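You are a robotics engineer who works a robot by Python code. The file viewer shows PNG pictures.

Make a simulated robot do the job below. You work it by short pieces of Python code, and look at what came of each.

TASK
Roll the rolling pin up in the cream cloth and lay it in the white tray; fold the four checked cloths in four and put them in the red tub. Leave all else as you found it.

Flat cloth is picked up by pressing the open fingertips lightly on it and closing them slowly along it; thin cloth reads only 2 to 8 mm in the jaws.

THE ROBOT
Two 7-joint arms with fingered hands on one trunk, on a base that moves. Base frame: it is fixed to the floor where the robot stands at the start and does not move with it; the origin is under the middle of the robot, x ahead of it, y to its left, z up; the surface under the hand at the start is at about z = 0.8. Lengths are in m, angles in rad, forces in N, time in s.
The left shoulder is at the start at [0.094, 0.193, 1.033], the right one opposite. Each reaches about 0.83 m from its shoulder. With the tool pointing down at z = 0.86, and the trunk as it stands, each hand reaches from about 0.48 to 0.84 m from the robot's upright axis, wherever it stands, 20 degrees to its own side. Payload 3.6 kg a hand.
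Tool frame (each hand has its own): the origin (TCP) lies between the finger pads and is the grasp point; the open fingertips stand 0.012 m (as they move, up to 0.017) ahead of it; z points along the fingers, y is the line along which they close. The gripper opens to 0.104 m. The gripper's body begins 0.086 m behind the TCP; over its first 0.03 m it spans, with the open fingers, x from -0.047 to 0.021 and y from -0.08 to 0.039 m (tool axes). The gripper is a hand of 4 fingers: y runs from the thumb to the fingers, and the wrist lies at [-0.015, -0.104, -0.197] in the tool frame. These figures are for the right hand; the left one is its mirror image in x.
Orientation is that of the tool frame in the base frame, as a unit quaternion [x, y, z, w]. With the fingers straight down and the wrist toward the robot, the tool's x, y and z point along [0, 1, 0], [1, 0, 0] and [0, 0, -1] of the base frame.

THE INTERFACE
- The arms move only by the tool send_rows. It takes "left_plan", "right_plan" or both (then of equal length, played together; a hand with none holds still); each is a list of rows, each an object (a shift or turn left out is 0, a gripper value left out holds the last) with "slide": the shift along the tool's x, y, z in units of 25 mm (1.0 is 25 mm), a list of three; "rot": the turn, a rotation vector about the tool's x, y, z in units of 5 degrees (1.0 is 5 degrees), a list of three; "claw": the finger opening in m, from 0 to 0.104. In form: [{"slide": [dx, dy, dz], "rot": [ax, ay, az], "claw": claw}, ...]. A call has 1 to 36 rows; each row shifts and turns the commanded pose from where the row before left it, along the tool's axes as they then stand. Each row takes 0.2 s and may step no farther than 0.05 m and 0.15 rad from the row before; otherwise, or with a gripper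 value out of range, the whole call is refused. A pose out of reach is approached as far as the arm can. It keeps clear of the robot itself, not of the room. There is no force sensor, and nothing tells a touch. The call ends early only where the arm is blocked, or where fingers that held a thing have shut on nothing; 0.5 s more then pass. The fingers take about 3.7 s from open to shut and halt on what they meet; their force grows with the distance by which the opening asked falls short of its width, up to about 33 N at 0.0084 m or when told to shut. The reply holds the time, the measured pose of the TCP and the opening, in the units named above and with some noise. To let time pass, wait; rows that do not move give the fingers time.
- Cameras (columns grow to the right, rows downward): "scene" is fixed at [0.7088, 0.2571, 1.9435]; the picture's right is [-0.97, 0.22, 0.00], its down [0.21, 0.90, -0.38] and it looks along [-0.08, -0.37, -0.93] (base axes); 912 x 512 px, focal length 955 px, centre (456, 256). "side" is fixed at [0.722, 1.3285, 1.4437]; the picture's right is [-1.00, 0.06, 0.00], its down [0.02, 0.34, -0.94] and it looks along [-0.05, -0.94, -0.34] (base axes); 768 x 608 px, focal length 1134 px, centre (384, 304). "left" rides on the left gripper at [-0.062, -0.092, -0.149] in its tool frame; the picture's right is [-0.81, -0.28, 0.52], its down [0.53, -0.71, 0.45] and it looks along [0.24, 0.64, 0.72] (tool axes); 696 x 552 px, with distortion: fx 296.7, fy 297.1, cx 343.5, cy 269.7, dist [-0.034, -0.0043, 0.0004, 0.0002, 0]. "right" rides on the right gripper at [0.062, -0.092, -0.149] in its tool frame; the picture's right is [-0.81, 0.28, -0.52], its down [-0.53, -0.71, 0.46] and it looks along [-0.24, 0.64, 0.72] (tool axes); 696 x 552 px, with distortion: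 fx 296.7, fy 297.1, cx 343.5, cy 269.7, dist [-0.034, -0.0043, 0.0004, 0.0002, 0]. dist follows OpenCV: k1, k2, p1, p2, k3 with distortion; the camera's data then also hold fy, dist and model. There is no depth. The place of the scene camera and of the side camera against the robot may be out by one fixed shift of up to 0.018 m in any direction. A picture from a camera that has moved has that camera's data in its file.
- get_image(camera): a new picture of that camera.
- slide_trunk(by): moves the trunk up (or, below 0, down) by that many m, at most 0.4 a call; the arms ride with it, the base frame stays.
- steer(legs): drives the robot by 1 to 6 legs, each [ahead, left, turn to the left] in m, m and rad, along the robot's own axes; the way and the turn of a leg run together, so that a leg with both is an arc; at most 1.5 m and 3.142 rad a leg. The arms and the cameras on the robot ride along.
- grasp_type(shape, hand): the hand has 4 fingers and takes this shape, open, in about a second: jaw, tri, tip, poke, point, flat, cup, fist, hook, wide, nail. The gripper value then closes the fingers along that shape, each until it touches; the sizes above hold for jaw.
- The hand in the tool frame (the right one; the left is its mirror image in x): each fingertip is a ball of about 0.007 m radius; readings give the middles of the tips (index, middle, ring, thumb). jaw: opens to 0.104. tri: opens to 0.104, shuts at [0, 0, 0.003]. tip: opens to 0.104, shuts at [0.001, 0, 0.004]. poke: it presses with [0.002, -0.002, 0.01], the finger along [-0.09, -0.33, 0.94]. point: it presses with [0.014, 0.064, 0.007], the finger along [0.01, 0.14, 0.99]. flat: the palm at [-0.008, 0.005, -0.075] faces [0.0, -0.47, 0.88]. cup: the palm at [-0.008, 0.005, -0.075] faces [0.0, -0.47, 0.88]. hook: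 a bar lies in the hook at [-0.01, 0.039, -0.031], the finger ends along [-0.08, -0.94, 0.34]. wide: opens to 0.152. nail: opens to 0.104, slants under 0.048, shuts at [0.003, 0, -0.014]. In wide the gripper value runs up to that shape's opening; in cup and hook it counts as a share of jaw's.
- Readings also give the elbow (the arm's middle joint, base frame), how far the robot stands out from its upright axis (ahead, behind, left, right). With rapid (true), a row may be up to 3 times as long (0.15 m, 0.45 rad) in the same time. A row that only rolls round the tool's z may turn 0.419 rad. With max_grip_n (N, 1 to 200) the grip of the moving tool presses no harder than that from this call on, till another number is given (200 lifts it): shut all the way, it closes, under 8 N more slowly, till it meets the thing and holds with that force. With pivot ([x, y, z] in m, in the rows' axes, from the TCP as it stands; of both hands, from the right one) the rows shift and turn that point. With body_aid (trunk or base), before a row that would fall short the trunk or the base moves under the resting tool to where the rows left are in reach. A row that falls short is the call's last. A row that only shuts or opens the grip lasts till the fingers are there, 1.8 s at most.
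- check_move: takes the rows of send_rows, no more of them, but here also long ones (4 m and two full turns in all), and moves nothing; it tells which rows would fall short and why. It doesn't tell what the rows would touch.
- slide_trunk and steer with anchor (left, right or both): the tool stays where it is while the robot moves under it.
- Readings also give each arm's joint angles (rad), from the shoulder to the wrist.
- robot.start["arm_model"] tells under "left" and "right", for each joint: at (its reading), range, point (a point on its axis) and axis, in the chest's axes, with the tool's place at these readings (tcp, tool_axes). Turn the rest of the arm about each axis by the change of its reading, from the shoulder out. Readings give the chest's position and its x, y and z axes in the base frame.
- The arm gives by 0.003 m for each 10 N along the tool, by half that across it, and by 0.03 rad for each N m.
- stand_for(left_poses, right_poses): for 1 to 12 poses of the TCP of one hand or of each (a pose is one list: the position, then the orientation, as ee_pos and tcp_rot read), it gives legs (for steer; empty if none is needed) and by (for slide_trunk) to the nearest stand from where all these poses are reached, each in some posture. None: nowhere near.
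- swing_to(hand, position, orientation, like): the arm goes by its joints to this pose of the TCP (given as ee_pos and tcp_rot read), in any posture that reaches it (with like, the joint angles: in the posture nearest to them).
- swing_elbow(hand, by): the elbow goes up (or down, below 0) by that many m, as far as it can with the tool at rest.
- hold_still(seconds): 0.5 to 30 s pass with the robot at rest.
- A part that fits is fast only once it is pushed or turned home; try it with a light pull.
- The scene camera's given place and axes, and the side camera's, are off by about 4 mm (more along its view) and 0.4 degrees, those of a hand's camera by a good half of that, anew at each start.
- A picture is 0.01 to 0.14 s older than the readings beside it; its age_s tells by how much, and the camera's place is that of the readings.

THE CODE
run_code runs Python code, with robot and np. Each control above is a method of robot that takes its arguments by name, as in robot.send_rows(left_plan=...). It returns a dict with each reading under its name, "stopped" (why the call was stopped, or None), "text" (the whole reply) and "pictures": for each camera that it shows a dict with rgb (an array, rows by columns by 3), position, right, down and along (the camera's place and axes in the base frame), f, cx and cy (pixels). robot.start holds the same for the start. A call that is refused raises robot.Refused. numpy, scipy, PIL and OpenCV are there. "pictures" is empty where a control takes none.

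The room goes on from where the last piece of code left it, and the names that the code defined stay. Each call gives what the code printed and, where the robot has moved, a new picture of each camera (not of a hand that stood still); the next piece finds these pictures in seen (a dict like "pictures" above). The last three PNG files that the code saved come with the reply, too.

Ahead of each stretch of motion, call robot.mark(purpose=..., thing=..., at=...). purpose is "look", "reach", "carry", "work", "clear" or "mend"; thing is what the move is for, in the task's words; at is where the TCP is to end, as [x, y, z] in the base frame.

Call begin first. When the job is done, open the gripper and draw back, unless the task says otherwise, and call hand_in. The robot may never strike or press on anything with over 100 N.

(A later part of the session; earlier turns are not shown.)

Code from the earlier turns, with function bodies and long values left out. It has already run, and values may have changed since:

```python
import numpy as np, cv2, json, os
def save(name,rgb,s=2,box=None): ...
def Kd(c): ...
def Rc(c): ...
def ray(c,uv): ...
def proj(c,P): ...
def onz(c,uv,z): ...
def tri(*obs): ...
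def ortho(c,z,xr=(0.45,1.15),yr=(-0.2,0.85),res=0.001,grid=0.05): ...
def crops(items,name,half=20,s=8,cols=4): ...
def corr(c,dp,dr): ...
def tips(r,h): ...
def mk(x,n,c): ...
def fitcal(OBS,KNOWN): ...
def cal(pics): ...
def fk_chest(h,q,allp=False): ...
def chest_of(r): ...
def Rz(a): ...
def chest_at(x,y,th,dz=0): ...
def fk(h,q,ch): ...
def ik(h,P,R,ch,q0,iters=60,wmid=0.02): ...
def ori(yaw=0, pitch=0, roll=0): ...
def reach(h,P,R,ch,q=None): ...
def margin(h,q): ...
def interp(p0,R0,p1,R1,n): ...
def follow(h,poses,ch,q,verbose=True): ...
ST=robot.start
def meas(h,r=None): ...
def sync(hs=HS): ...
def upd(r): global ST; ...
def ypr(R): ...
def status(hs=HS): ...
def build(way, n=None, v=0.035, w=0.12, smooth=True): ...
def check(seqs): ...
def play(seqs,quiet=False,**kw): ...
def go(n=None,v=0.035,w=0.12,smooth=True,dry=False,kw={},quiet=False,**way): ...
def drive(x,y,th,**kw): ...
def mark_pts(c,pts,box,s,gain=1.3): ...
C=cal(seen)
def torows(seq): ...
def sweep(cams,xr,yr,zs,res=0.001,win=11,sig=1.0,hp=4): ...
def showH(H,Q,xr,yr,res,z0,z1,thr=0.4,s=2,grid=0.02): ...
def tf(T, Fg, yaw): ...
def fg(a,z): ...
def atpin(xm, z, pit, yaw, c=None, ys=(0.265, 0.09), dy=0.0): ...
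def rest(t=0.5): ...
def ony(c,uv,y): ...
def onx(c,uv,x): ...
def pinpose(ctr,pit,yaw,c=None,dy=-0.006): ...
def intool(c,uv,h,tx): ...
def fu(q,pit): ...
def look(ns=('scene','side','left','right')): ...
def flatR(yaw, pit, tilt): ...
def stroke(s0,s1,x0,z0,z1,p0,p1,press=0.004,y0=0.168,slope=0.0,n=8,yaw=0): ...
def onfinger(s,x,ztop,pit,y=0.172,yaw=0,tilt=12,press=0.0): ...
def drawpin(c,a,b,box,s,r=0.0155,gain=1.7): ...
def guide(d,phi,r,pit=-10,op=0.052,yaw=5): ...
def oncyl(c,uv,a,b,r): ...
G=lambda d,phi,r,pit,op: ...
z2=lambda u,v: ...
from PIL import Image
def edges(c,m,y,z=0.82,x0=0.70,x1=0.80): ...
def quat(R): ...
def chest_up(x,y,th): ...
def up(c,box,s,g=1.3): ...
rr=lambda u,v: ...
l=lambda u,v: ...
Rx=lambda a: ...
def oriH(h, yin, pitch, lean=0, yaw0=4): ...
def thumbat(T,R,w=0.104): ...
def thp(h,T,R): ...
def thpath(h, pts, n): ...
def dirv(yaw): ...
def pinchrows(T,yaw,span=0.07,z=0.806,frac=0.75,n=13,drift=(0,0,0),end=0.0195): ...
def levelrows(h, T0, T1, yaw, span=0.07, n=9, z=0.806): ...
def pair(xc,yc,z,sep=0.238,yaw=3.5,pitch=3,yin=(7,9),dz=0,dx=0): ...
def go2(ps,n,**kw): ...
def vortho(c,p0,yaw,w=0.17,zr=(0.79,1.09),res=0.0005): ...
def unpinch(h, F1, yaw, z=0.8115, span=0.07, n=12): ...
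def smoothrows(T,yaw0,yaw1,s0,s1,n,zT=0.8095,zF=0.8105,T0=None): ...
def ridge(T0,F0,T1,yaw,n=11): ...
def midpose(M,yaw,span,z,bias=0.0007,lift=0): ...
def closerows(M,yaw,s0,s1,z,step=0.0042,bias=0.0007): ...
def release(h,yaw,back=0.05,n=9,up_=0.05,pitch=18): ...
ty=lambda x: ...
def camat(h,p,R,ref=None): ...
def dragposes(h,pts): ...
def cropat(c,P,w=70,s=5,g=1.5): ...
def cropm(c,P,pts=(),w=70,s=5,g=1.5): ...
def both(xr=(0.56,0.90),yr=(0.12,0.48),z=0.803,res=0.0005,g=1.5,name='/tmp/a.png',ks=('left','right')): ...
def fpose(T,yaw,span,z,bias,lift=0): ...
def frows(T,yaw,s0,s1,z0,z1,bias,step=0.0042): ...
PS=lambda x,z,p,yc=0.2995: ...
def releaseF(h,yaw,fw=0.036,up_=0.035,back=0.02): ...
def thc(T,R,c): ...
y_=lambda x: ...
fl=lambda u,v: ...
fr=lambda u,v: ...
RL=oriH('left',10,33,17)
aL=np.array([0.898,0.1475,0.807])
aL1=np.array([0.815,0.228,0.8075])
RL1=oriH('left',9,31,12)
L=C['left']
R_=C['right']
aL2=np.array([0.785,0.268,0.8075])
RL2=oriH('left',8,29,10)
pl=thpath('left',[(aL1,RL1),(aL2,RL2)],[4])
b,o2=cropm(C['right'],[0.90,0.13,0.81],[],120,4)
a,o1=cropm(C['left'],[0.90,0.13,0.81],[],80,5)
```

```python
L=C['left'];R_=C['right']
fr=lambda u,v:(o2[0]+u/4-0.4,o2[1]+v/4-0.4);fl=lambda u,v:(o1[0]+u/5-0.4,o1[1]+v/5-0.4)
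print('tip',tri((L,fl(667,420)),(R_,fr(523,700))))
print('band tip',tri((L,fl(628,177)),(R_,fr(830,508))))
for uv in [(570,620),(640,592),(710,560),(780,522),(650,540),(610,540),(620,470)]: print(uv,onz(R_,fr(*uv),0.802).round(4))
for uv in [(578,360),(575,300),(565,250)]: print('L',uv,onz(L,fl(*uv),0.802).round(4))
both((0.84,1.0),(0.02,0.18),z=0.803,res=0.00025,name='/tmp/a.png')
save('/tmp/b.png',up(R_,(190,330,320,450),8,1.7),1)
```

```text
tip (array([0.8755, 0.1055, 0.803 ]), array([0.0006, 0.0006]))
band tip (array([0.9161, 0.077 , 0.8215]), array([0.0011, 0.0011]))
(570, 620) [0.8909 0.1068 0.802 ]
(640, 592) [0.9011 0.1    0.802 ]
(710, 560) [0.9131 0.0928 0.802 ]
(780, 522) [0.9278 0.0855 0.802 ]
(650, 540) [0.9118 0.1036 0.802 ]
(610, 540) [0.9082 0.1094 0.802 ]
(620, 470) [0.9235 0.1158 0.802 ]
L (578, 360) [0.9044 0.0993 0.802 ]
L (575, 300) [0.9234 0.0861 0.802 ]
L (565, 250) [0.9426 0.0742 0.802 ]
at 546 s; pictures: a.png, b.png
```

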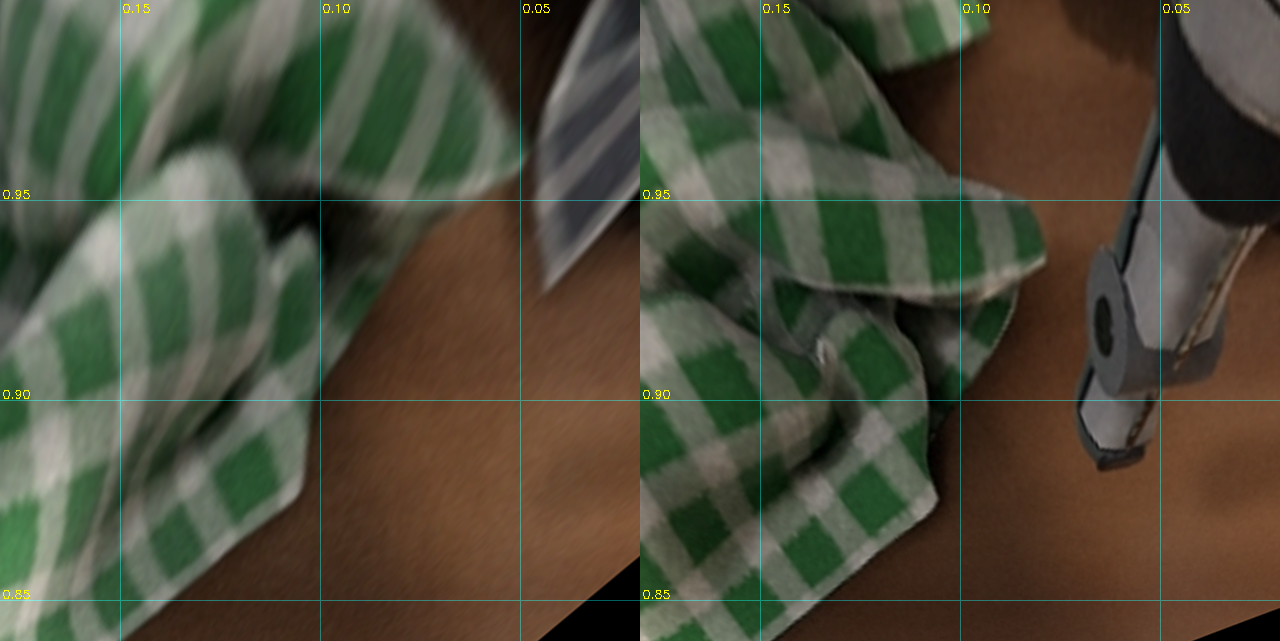

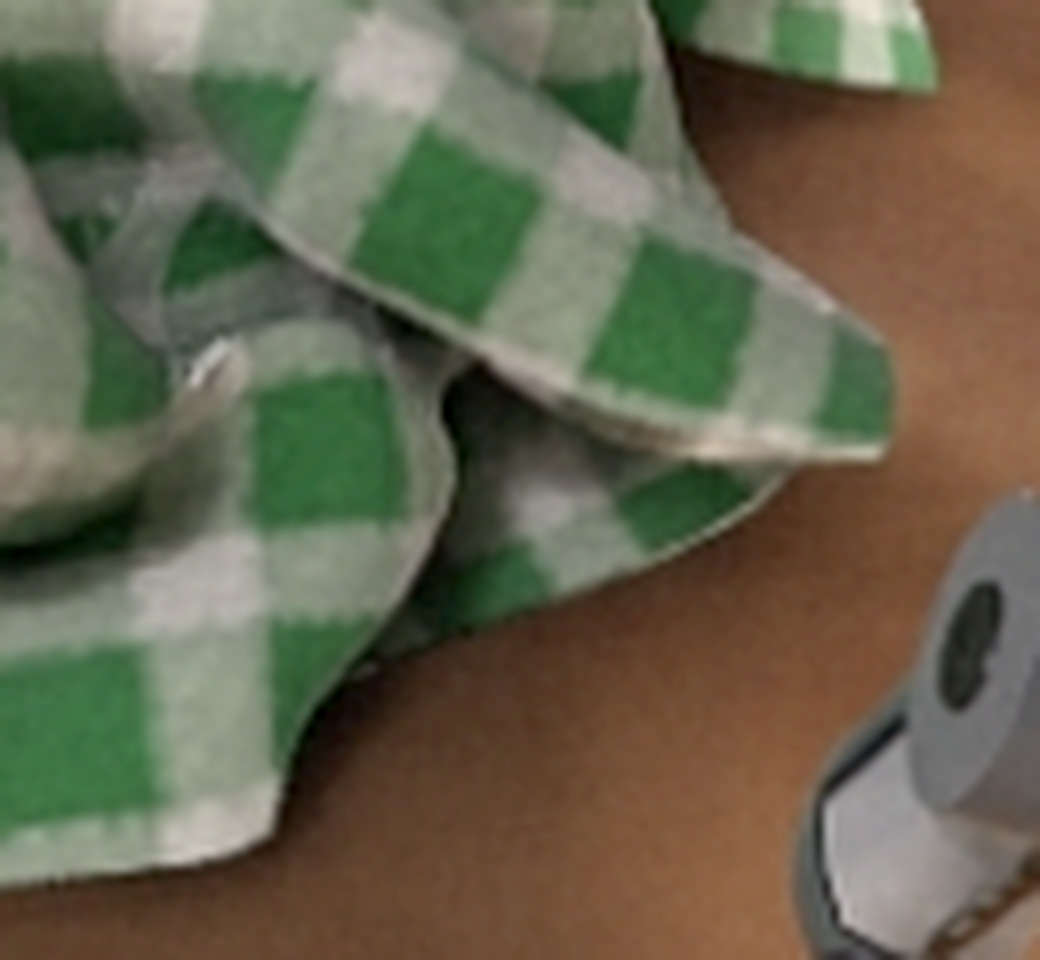

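```python
r=upd(robot.swing_elbow(hand='right',by=0.07));status(['right'])
robot.mark(purpose='reach',thing='green checked cloth',at=[0.96,0.105,0.84])
RR=oriH('right',12,31,17)
aR=np.array([0.9115,0.1025,0.807])
s=go(right=[(thp('right',(0.890,0.080,0.818),RR),RR),(thp('right',(0.902,0.091,0.8125),RR),RR),(thp('right',aR+[0,0,0.005],RR),RR)],n=[4,3,3],dry=True)
play(s)
look(('left','right'));tr=tips(ST,'right')[3];print(tr.round(4))
a,o1=cropm(C['left'],[0.905,0.10,0.81],[[tr[0],tr[1],0.802]],50,7);b,o2=cropm(C['right'],[0.905,0.10,0.81],[[tr[0],tr[1],0.802]],70,5);print(o1,o2)
Image.fromarray(np.hstack([a,b])).save('/tmp/b.png')
```

```text
t=547.6 stopped=None base=[0.1147, 0.1236, 0.061]
  right [0.9152 0.066  0.8727] ypr [ 3.9 30.7 19.8] meas-cmd mm [ 0.6  0.1 -0.4] deg [ 0.  -0.3  0.2] w 0.1041 q [ 1.91  0.56 -1.23  1.24 -2.5   0.53 -2.15] elb [0.499, -0.1869, 0.959]
rows 10 every row is in reach
right fingertips at the last pose, as now bent (base frame): [[1.012, 0.12, 0.871], [1.017, 0.105, 0.865], [1.021, 0.088, 0.864], [0.911, 0.103, 0.811]]
rows 10
t=550.3 stopped=None base=[0.1148, 0.1236, 0.061]
  right [0.9614 0.1078 0.8421] ypr [ 6.4 29.7 19.4] meas-cmd mm [-0.1  0.3 -0.2] deg [-0.2 -0.2  0.2] w 0.1041 q [ 1.99  0.29 -1.38  0.74 -2.11  0.32 -2.5 ] elb [0.525, -0.104, 0.972]
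[0.9107 0.1025 0.8106]
(495, 168) (232, 377)
at 550 s; pictures: scene, right, side, b.png
```

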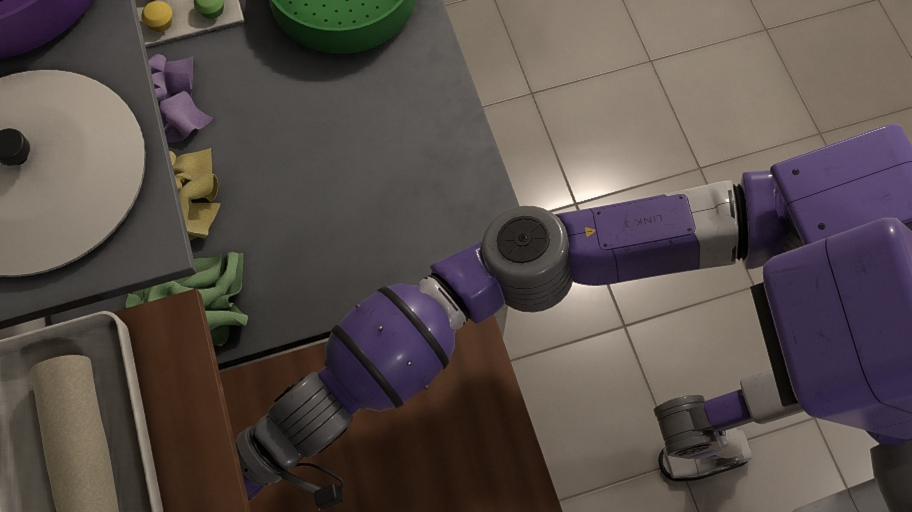

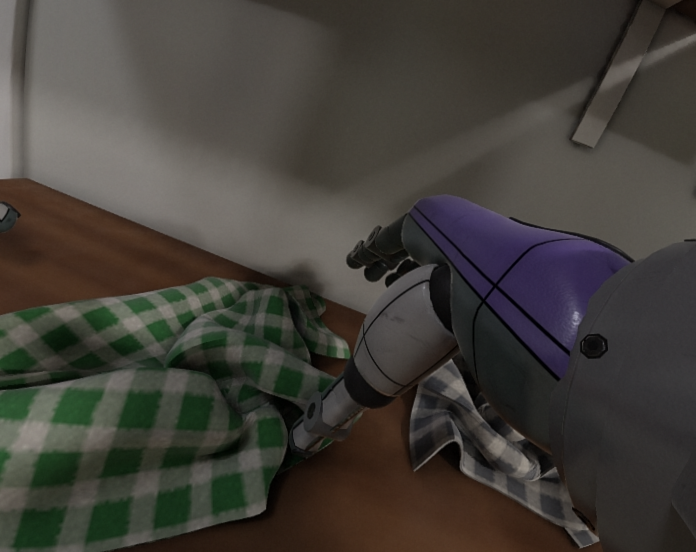

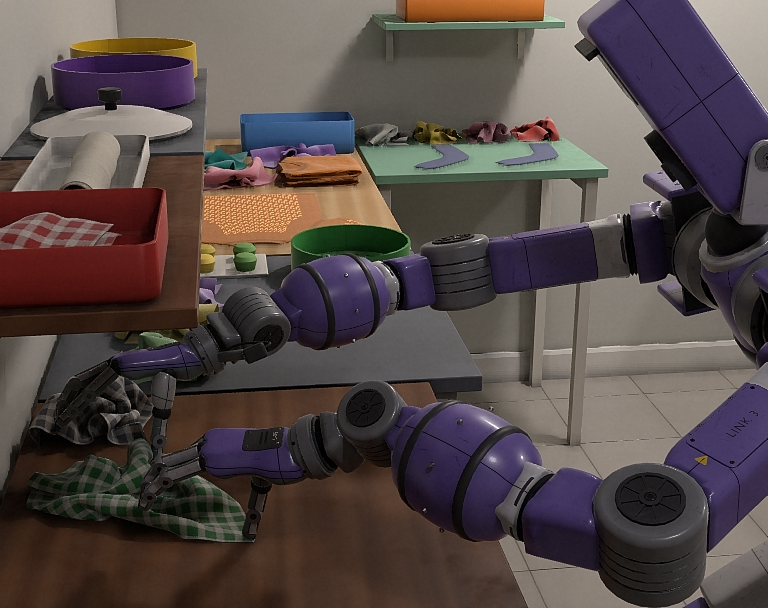

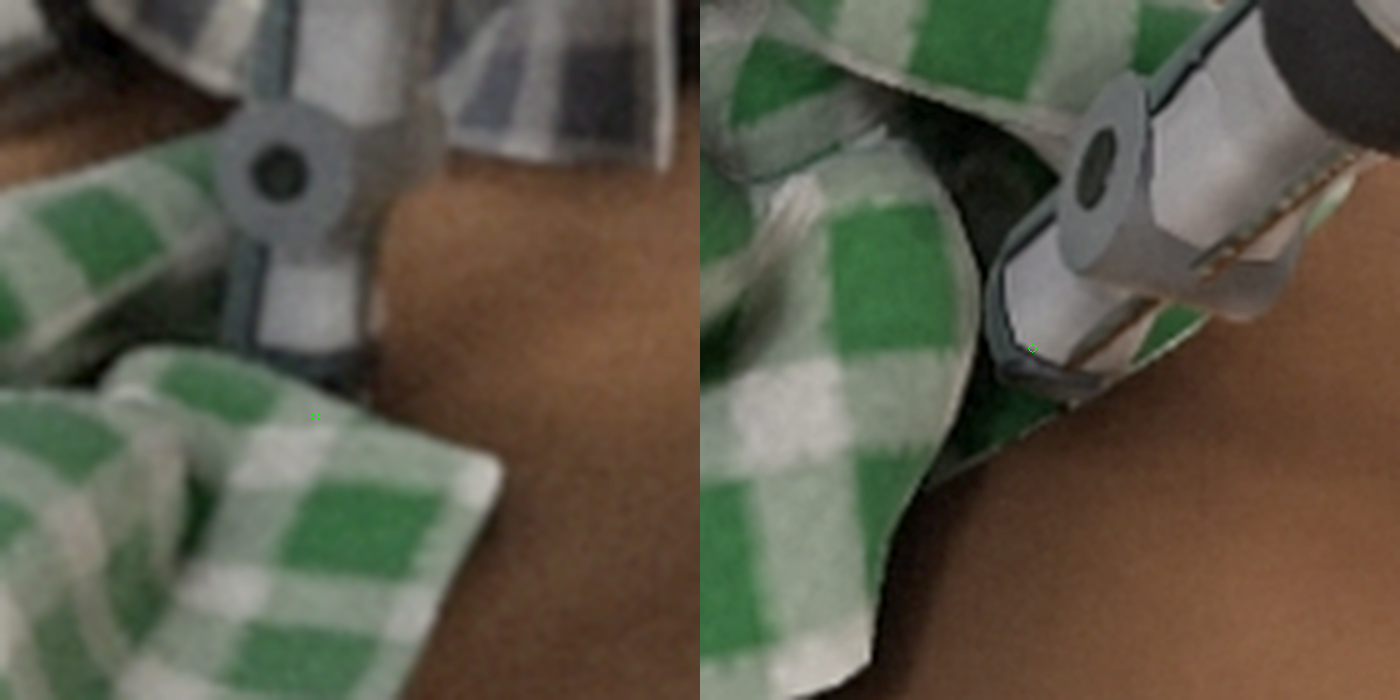

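```python
robot.mark(purpose='work',thing='green checked cloth',at=[0.925,0.07,0.838])
aR1=np.array([0.875,0.064,0.807]);aL3=np.array([0.757,0.274,0.8075]);RR1=oriH('right',11,30,15)
pr=[(thp('right',aR,RR),RR)]*2+thpath('right',[(aR,RR),((0.897,0.078,0.807),RR),(aR1,RR1)],[3,3])
pl=[(thp('left',aL2,RL2),RL2)]*2+thpath('left',[(aL2,RL2),(aL3,RL2)],[6])
go(left=pl,right=pr,n=[1]*8,smooth=False)
look(('left','right','side'))
both((0.72,1.02),(0.0,0.32),z=0.803,res=0.00045,name='/tmp/a.png')
```

```text
rows 8
t=552.5 stopped=None base=[0.1147, 0.1236, 0.061]
  left [0.8093 0.2762 0.838 ] ypr [  1.4  28.7 -11.4] meas-cmd mm [ 0.2 -0.   0. ] deg [-0.  -0.1 -0.1] w 0.1041 q [ 1.76  0.73 -1.2   1.72  0.36 -0.86  1.21] elb [0.416, 0.524, 0.934]
  right [0.9254 0.071  0.8385] ypr [ 6.6 28.8 17.6] meas-cmd mm [0.2 1.5 1.8] deg [0.3 0.1 0.3] w 0.1001 q [ 1.92  0.5  -1.3   1.1  -2.4   0.45 -2.26] elb [0.506, -0.169, 0.957]
at 553 s; pictures: scene, right, left, side, a.png
```

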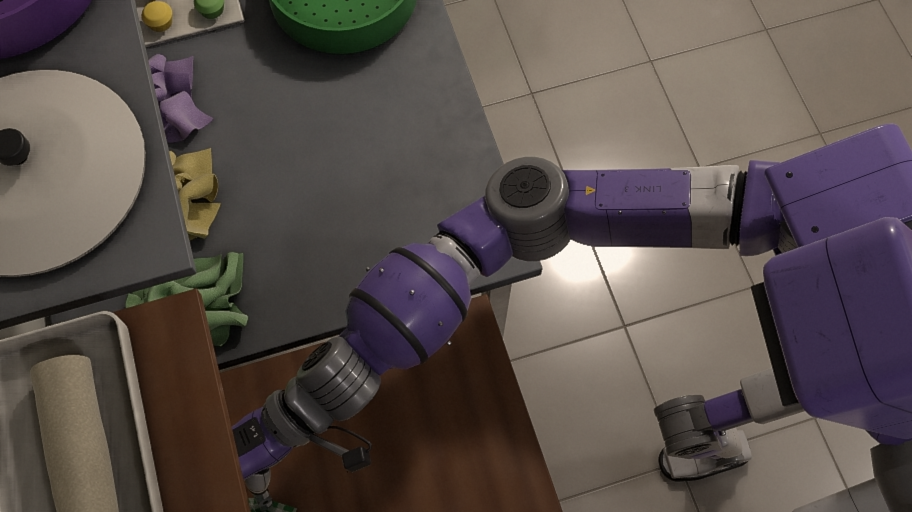

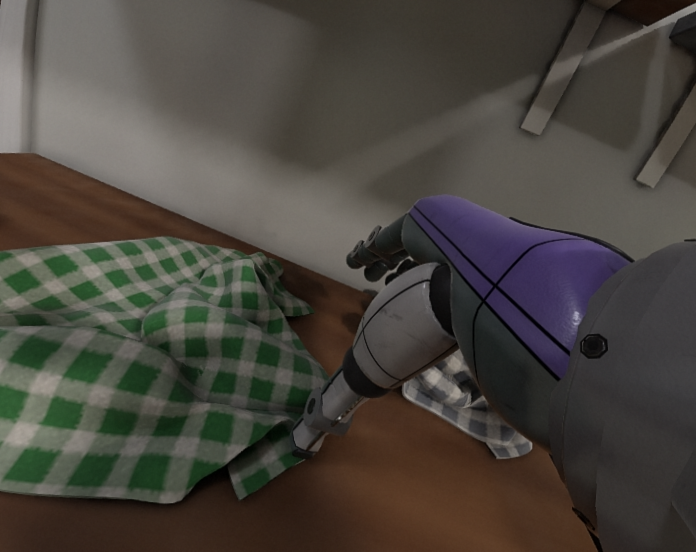

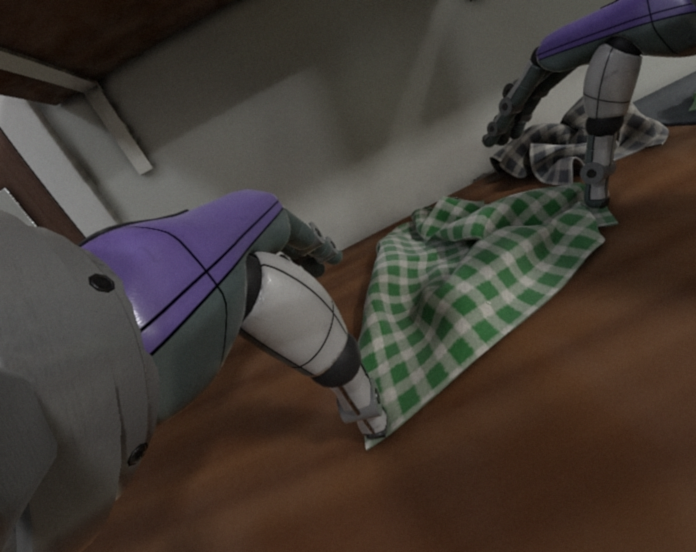

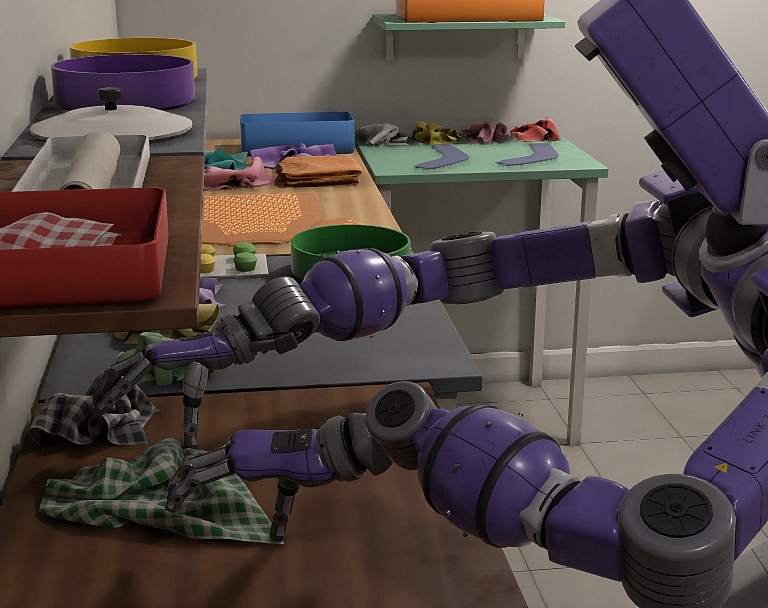

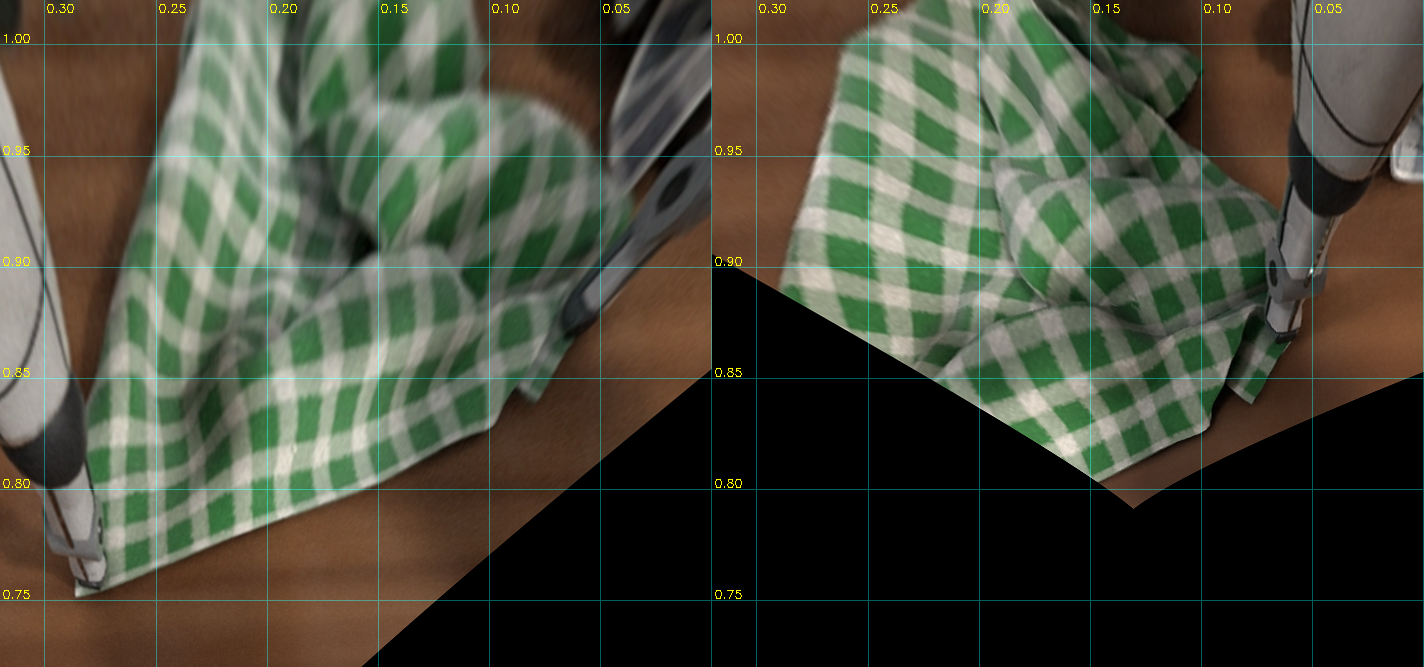

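```python
bL=np.array([0.769,0.2755,0.807]);bR=np.array([0.852,0.078,0.807])
pl=thpath('left',[(aL3,RL2),(aL3+[0,0,0.012],RL2),(bL+[0,0,0.012],RL2),(bL,RL2)],[2,2,2])
pr=thpath('right',[(aR1,RR1),(aR1+[-0.002,-0.002,0.014],RR1),(bR+[0,-0.002,0.012],RR1),(bR,RR1)],[2,2,2])
go(left=pl,right=pr,n=[1]*6,smooth=False)
look(('left','right'))
tl=tips(ST,'left')[3];tr=tips(ST,'right')[3];print(tl.round(4),tr.round(4))
a,o1=cropm(C['left'],tl,[],70,5);b,o2=cropm(C['right'],tr,[],70,5)
Image.fromarray(np.hstack([a,b])).save('/tmp/b.png')
```

```text
rows 6
t=554.3 stopped=None base=[0.1147, 0.1236, 0.061]
  left [0.8216 0.2777 0.84  ] ypr [  1.4  28.7 -11.4] meas-cmd mm [ 0.5 -0.   2.5] deg [-0.  -0.1 -0.1] w 0.1041 q [ 1.77  0.7  -1.2   1.66  0.38 -0.83  1.17] elb [0.421, 0.518, 0.934]
  right [0.902  0.0833 0.8392] ypr [ 6.8 28.8 17.4] meas-cmd mm [-0.2 -0.2  2.5] deg [0.2 0.1 0.5] w 0.0975 q [ 1.87  0.54 -1.25  1.25 -2.53  0.54 -2.14] elb [0.498, -0.181, 0.948]
[0.7704 0.276  0.8097] [0.8515 0.0761 0.8093]
at 555 s; pictures: scene, right, left, side, b.png
```

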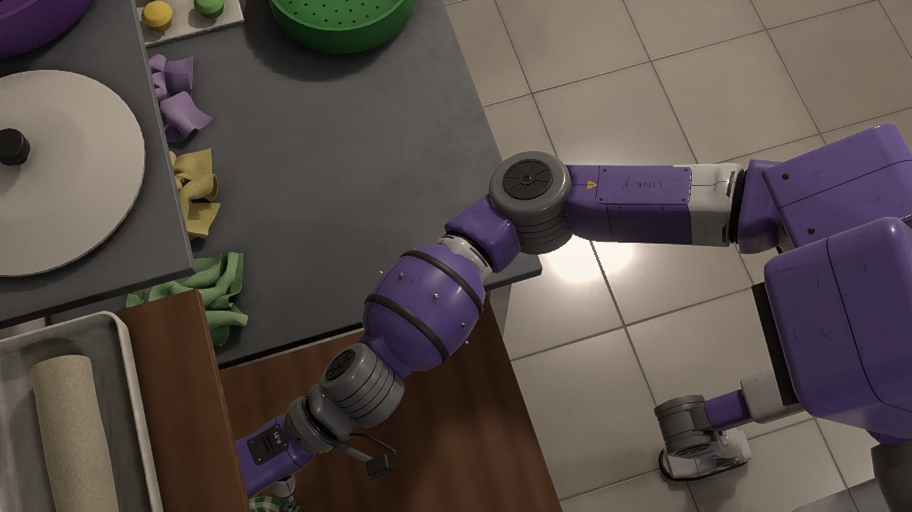

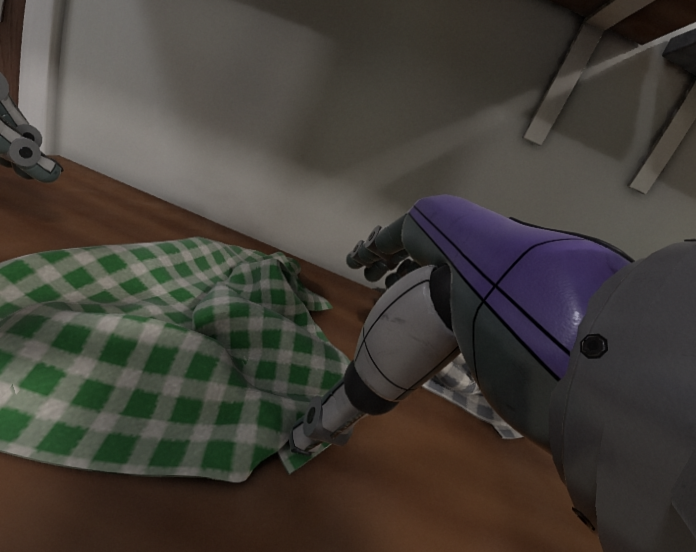

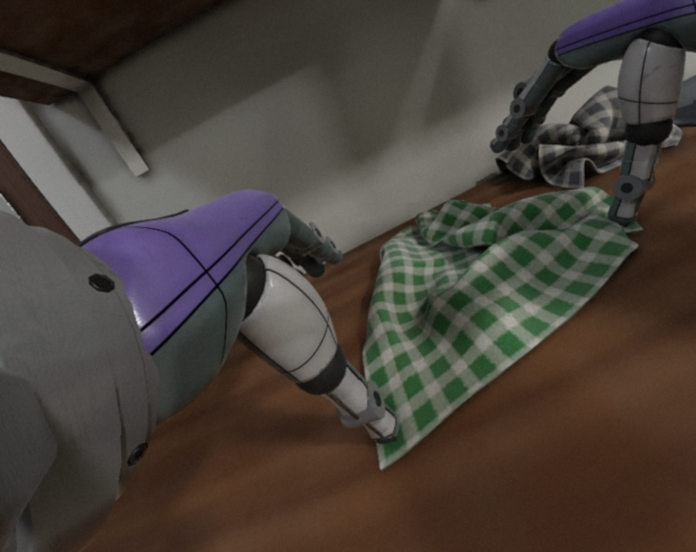

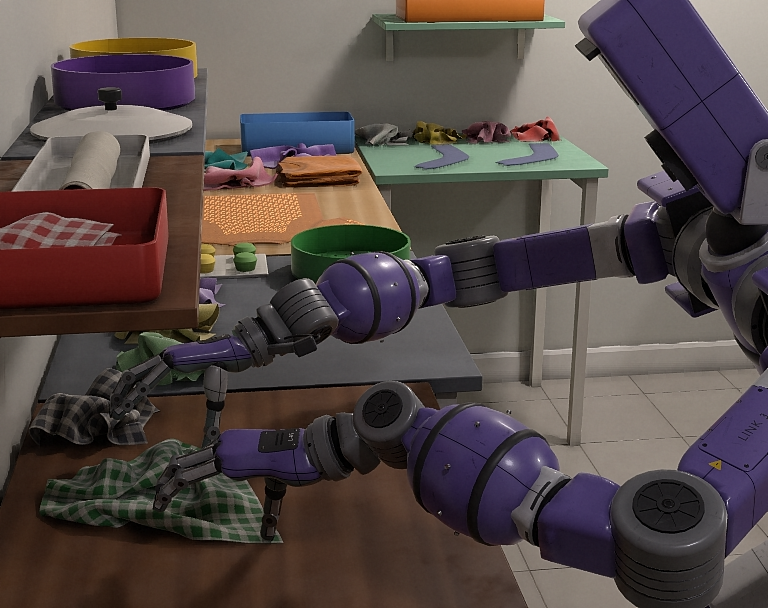

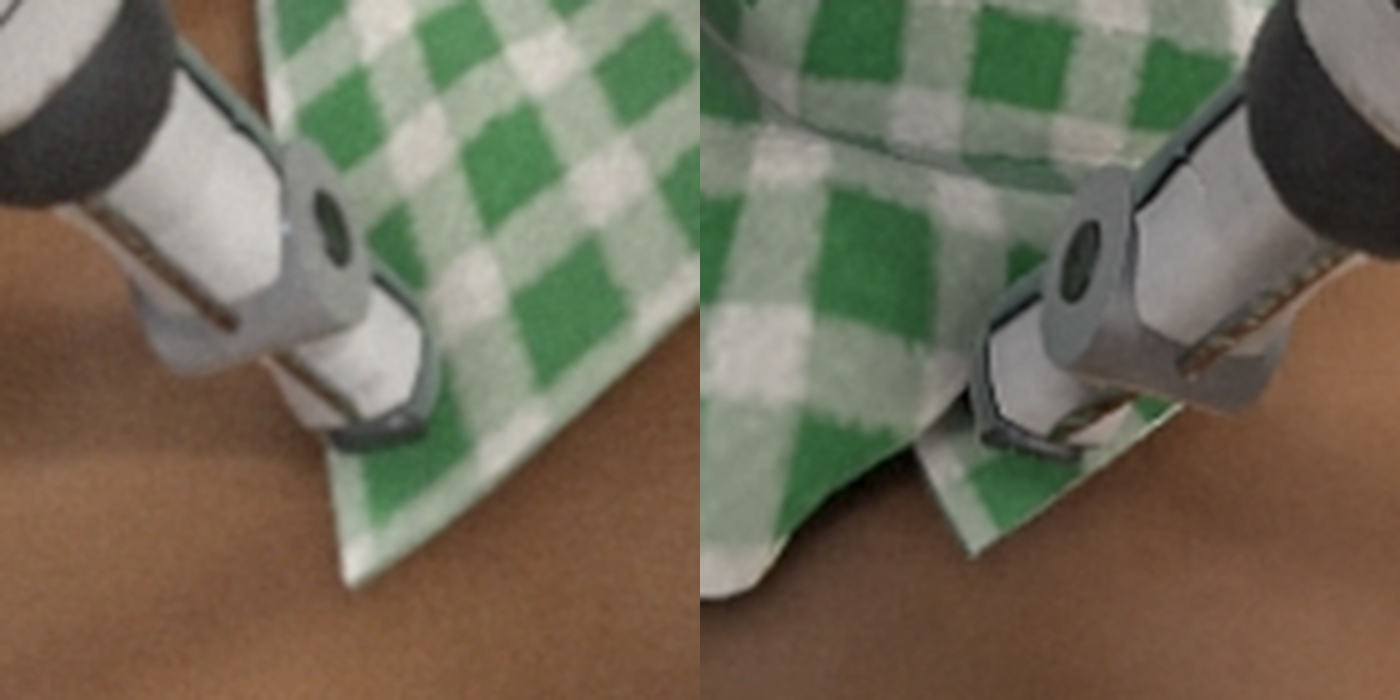

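```python
robot.mark(purpose='work',thing='green checked cloth',at=[0.65,0.335,0.824])
cL=np.array([0.715,0.312,0.8068]);cR=np.array([0.765,0.066,0.8068]);RLc=oriH('left',7,24,7);RRc=oriH('right',8,24,9)
pl=thpath('left',[(bL,RL2),(cL,RLc)],[6]);pr=thpath('right',[(bR,RR1),(cR,RRc)],[6])
go(left=pl,right=pr,n=[1]*6,smooth=False)
look(('left','right','side'))
both((0.68,1.02),(0.0,0.36),z=0.803,res=0.0005,name='/tmp/a.png')
```

```text
rows 6
t=556.6 stopped=None base=[0.1148, 0.1236, 0.061]
  left [0.7701 0.3123 0.8352] ypr [ 0.3 23.8 -7.9] meas-cmd mm [ 0.6 -0.6  2.3] deg [-0.2  0.   0. ] w 0.1041 q [ 1.78  0.87 -1.22  1.86  0.48 -0.93  1.15] elb [0.39, 0.555, 0.949]
  right [0.8174 0.0735 0.8325] ypr [ 8.1 24.  10.1] meas-cmd mm [-0.1  0.1  0.7] deg [ 0.3 -0.3  0.2] w 0.0933 q [ 1.82  0.7  -1.24  1.69 -2.66  0.9  -2.01] elb [0.473, -0.225, 0.943]
at 559 s; pictures: scene, right, left, side, a.png
```

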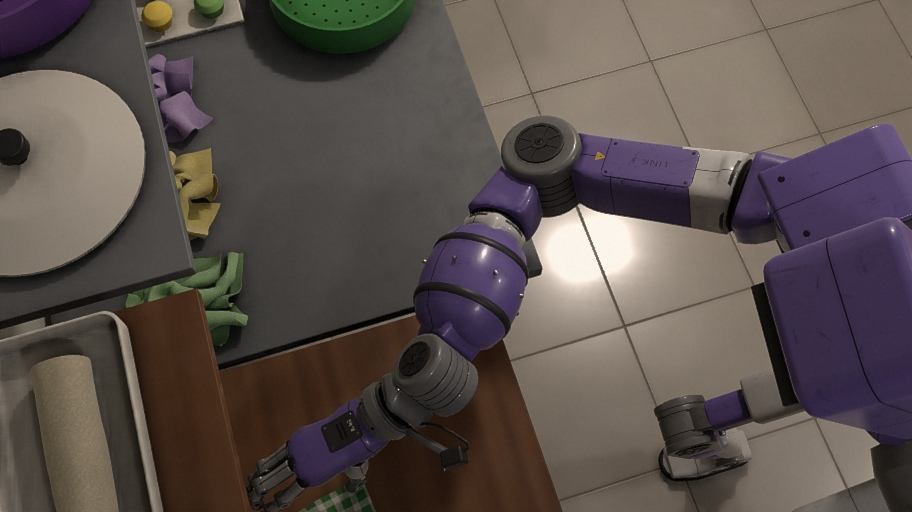

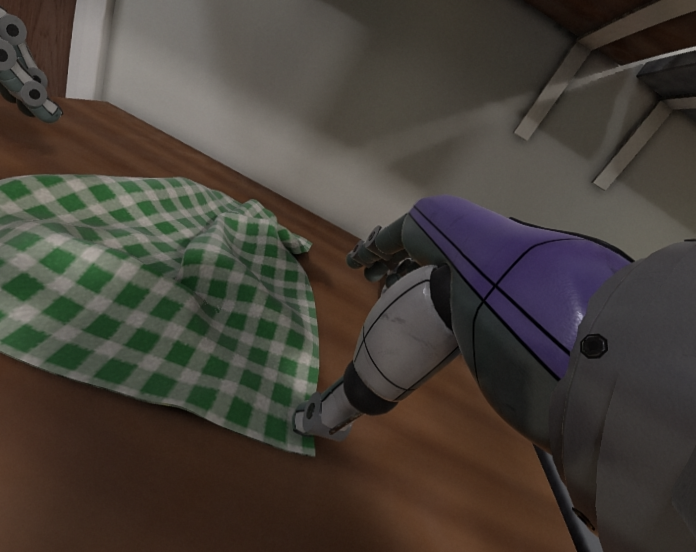

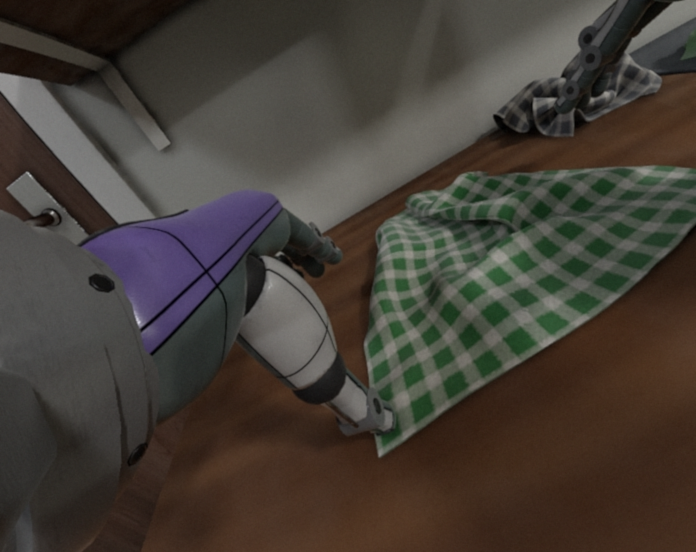

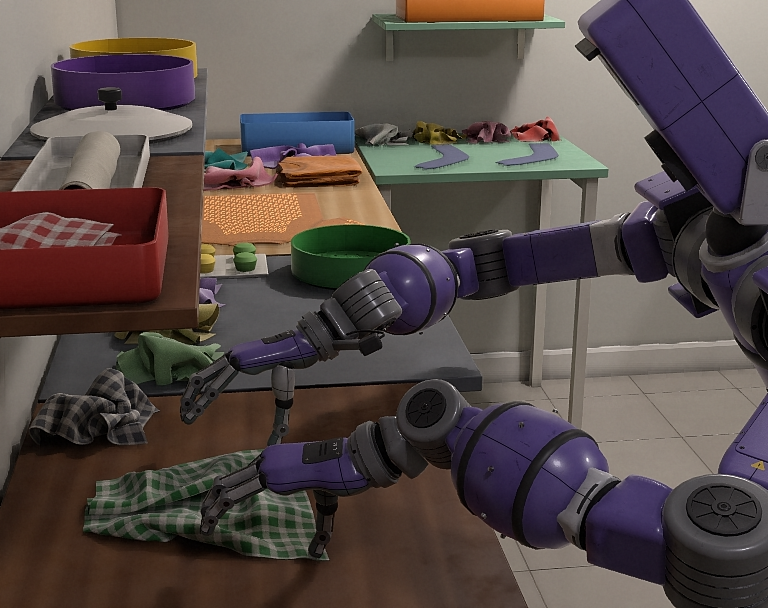

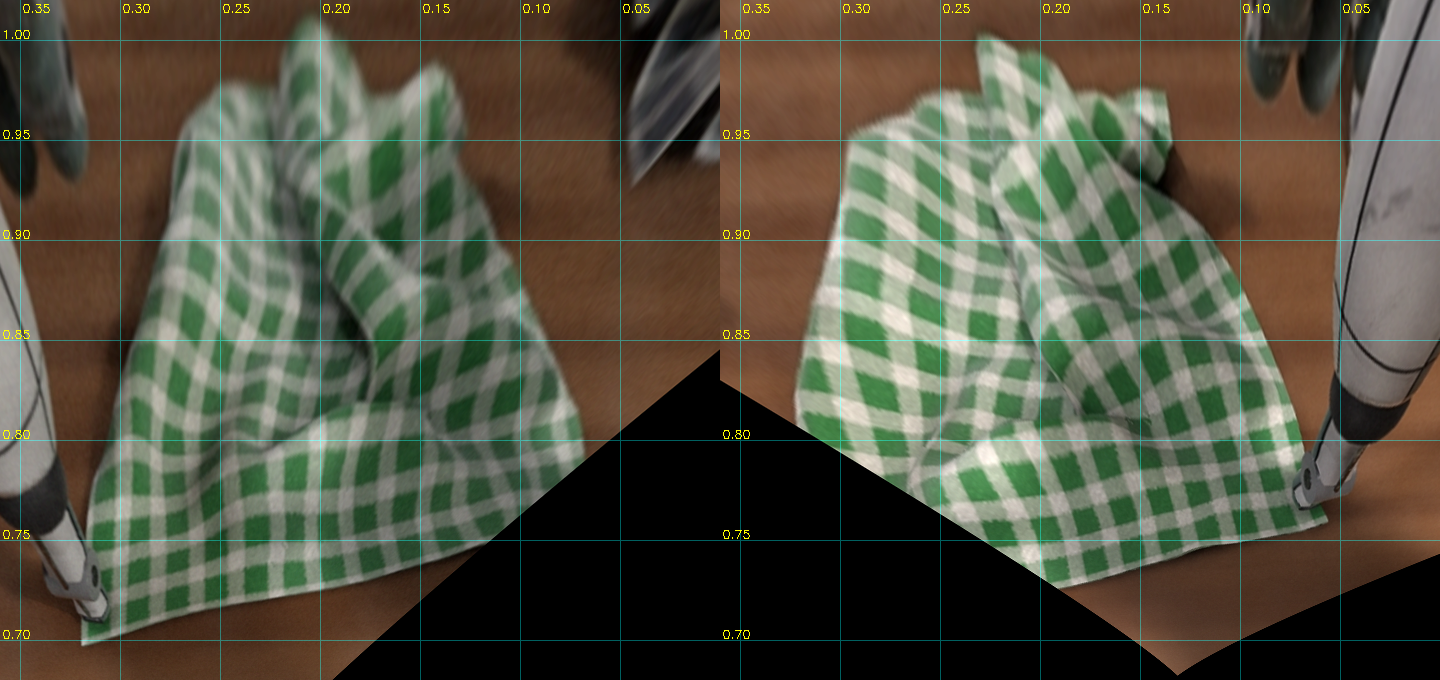

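```python
dL=np.array([0.585,0.335,0.8068]);dR=np.array([0.600,0.082,0.8068]);RLd=oriH('left',5,15,2);RRd=oriH('right',5,15,2)
pl=thpath('left',[(cL,RLc),(dL,RLd)],[8]);pr=thpath('right',[(cR,RRc),(dR,RRd)],[8])
go(left=pl,right=pr,n=[1]*8,smooth=False)
look(('left','right','side'))
both((0.55,0.92),(0.02,0.38),z=0.803,res=0.0005,name='/tmp/a.png')
save('/tmp/b.png',up(C['side'],(150,420,470,608),3.8,1.4),1)
```

```text
rows 8
t=562.6 stopped=None base=[0.1148, 0.1236, 0.061]
  left [0.6445 0.3349 0.8258] ypr [-0.4 15.1 -2.2] meas-cmd mm [ 1.7 -0.2  1.5] deg [-0.2 -0.1  0.1] w 0.0926 q [ 1.76  1.11 -1.23  2.29  0.58 -1.21  1.2 ] elb [0.332, 0.598, 0.969]
  right [0.6561 0.0897 0.8251] ypr [ 8.4 15.   2. ] meas-cmd mm [ 0.6 -0.8  1.6] deg [-0.1  0.  -0.1] w 0.0944 q [ 1.82  0.74 -1.31  2.25 -2.67  1.5  -1.81] elb [0.466, -0.237, 0.945]
at 565 s; pictures: scene, right, left, side, a.png, b.png
```

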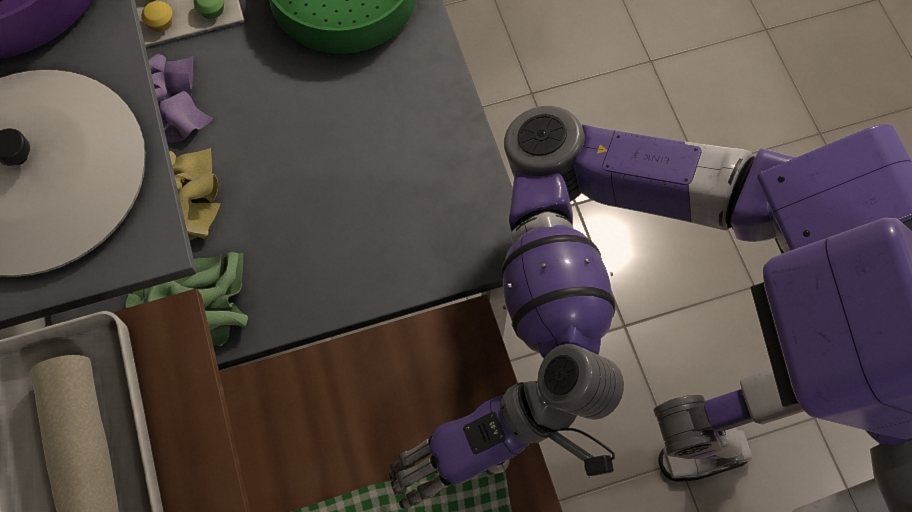

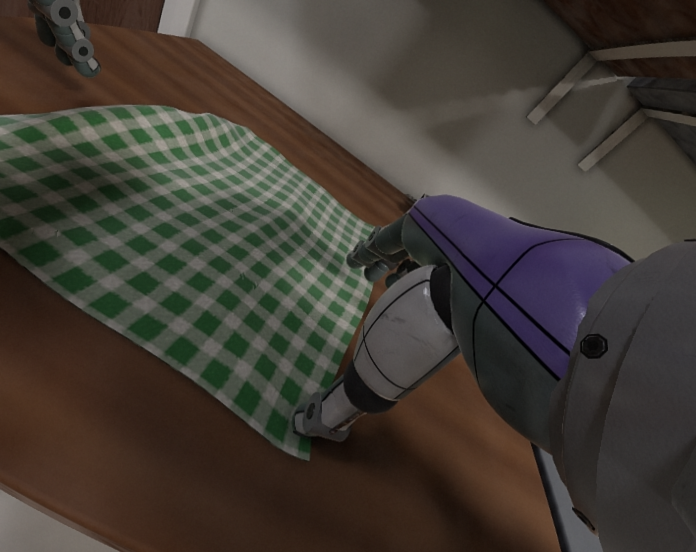

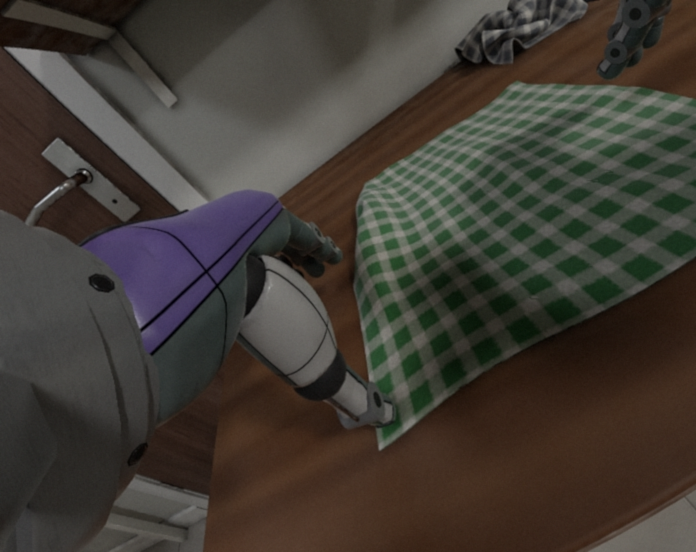

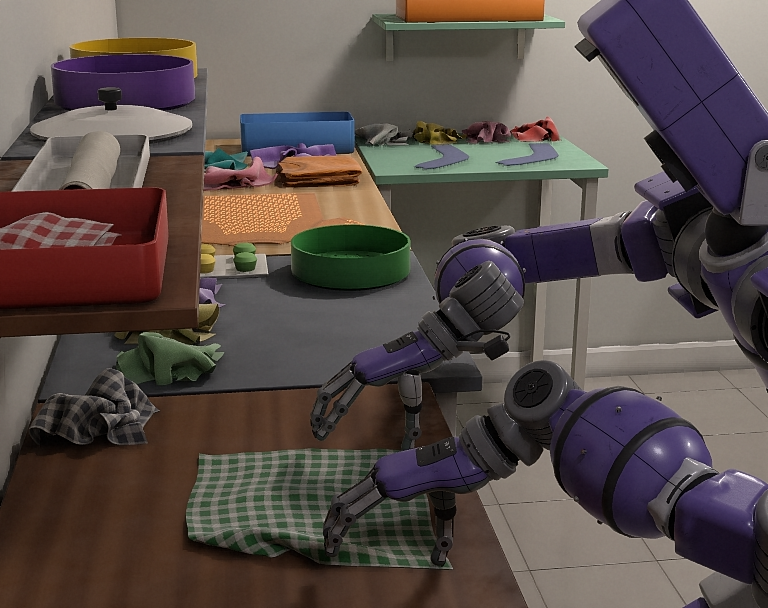

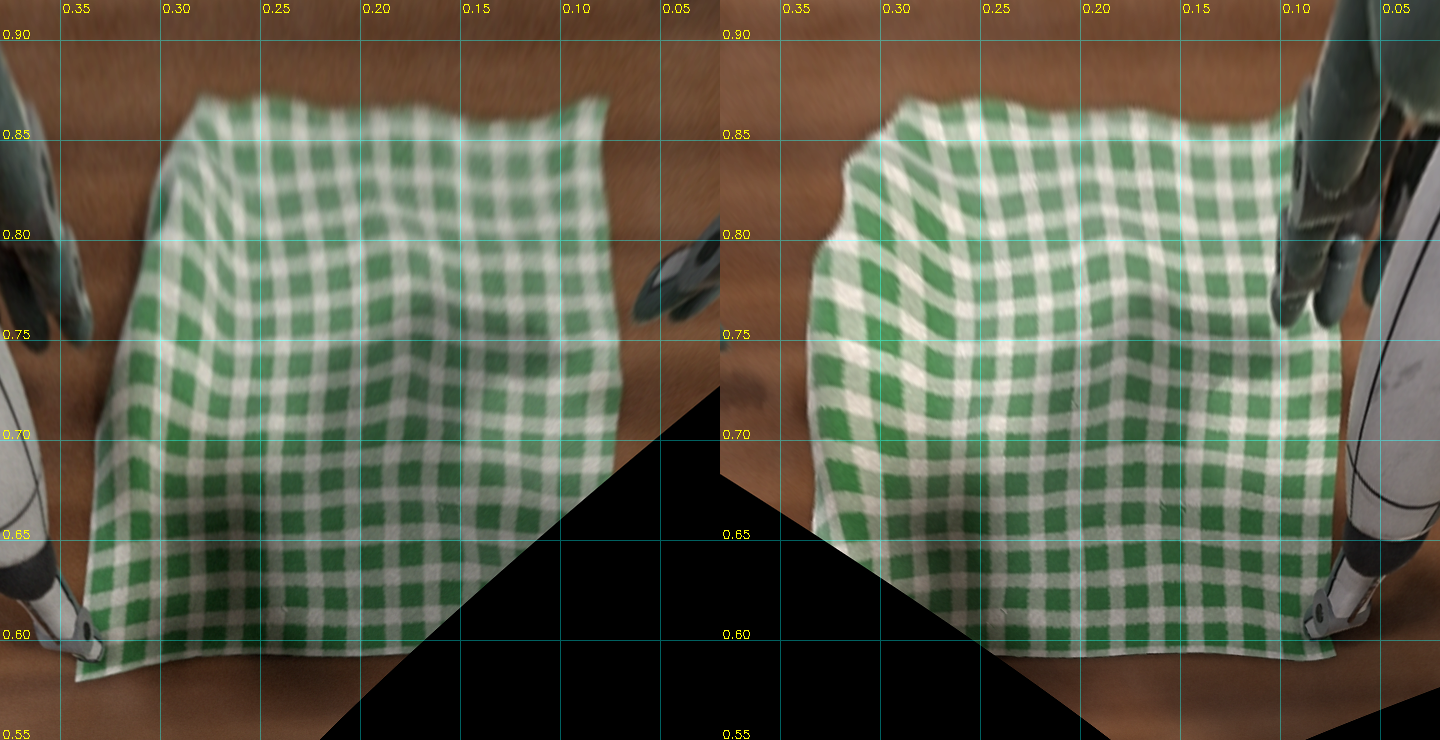

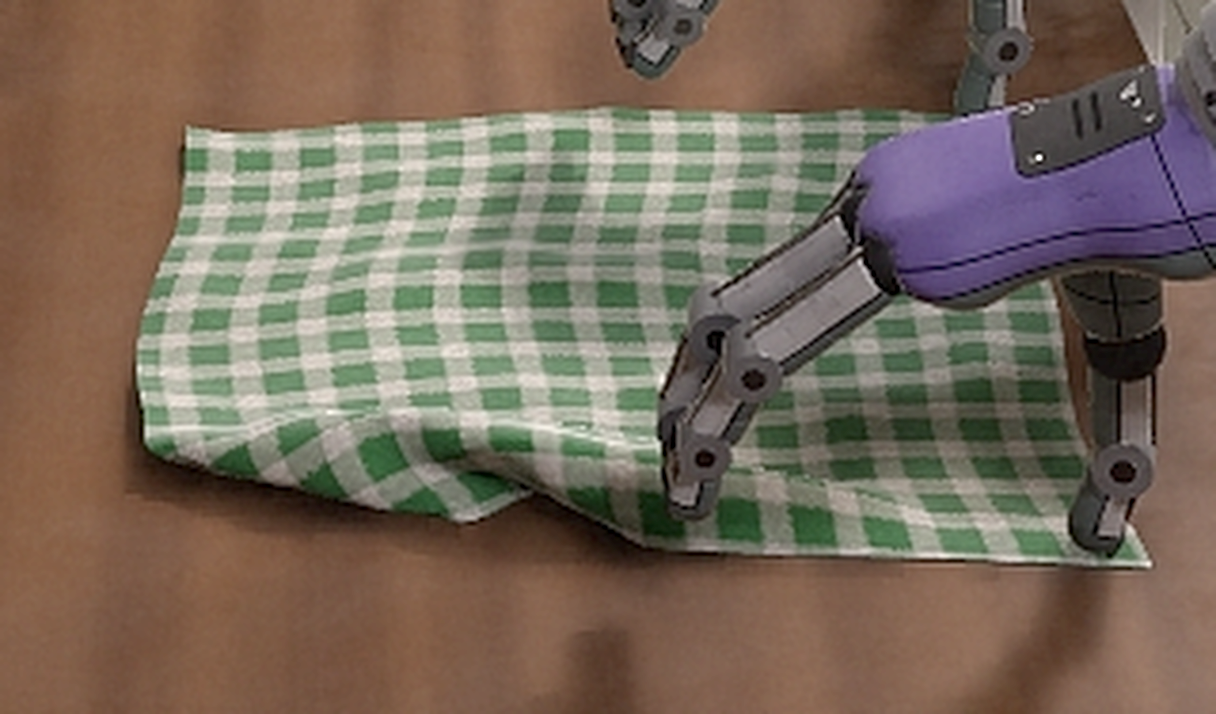

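```python
S=C['side'];L=C['left'];R_=C['right']
fs=lambda u,v:(150+u/3.8-0.4,420+v/3.8-0.4)
for uv in [(470,520),(540,492),(650,547),(330,503),(147,447),(1150,567),(188,127)]: print(uv,onz(S,fs(*uv),0.802).round(4))
print('FL by left',onz(L,(380,450),0.802),'BR',onz(L,(520,82),0.802))
Cg1={k:dict(v) for k,v in C.items()}
robot.mark(purpose='reach',thing='green checked cloth',at=[0.84,0.315,0.84])
Rf=oriH('left',22,28,10)
go(left=[(thp('left',dL+[0.003,0.002,0.025],RLd),RLd),(thp('left',(0.745,0.365,0.845),Rf),Rf)],n=[2,6])
look(('left','side'))
a,o1=cropm(C['left'],[0.79,0.30,0.81],[],100,4.5);print(o1)
Image.fromarray(a).save('/tmp/a.png')
```

```text
(470, 520) [0.7644 0.3117 0.802 ]
(540, 492) [0.7455 0.2987 0.802 ]
(650, 547) [0.7152 0.3278 0.802 ]
(330, 503) [0.8032 0.3009 0.802 ]
(147, 447) [0.8565 0.2688 0.802 ]
(1150, 567) [0.5812 0.3453 0.802 ]
(188, 127) [0.8634 0.0739 0.802 ]
FL by left [0.5793 0.3422 0.802 ] BR [0.8631 0.0768 0.802 ]
rows 8
t=567.9 stopped=None base=[0.1147, 0.1236, 0.061]
  left [0.7969 0.3546 0.8742] ypr [-12.8  27.8 -11.4] meas-cmd mm [ 0.3  0.3 -0.4] deg [-0.1 -0.3 -0.1] w 0.1023 q [ 1.88  0.96 -1.24  1.62  1.09 -0.52  0.52] elb [0.373, 0.575, 0.978]
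(355, 255)
at 569 s; pictures: scene, left, side, a.png
```

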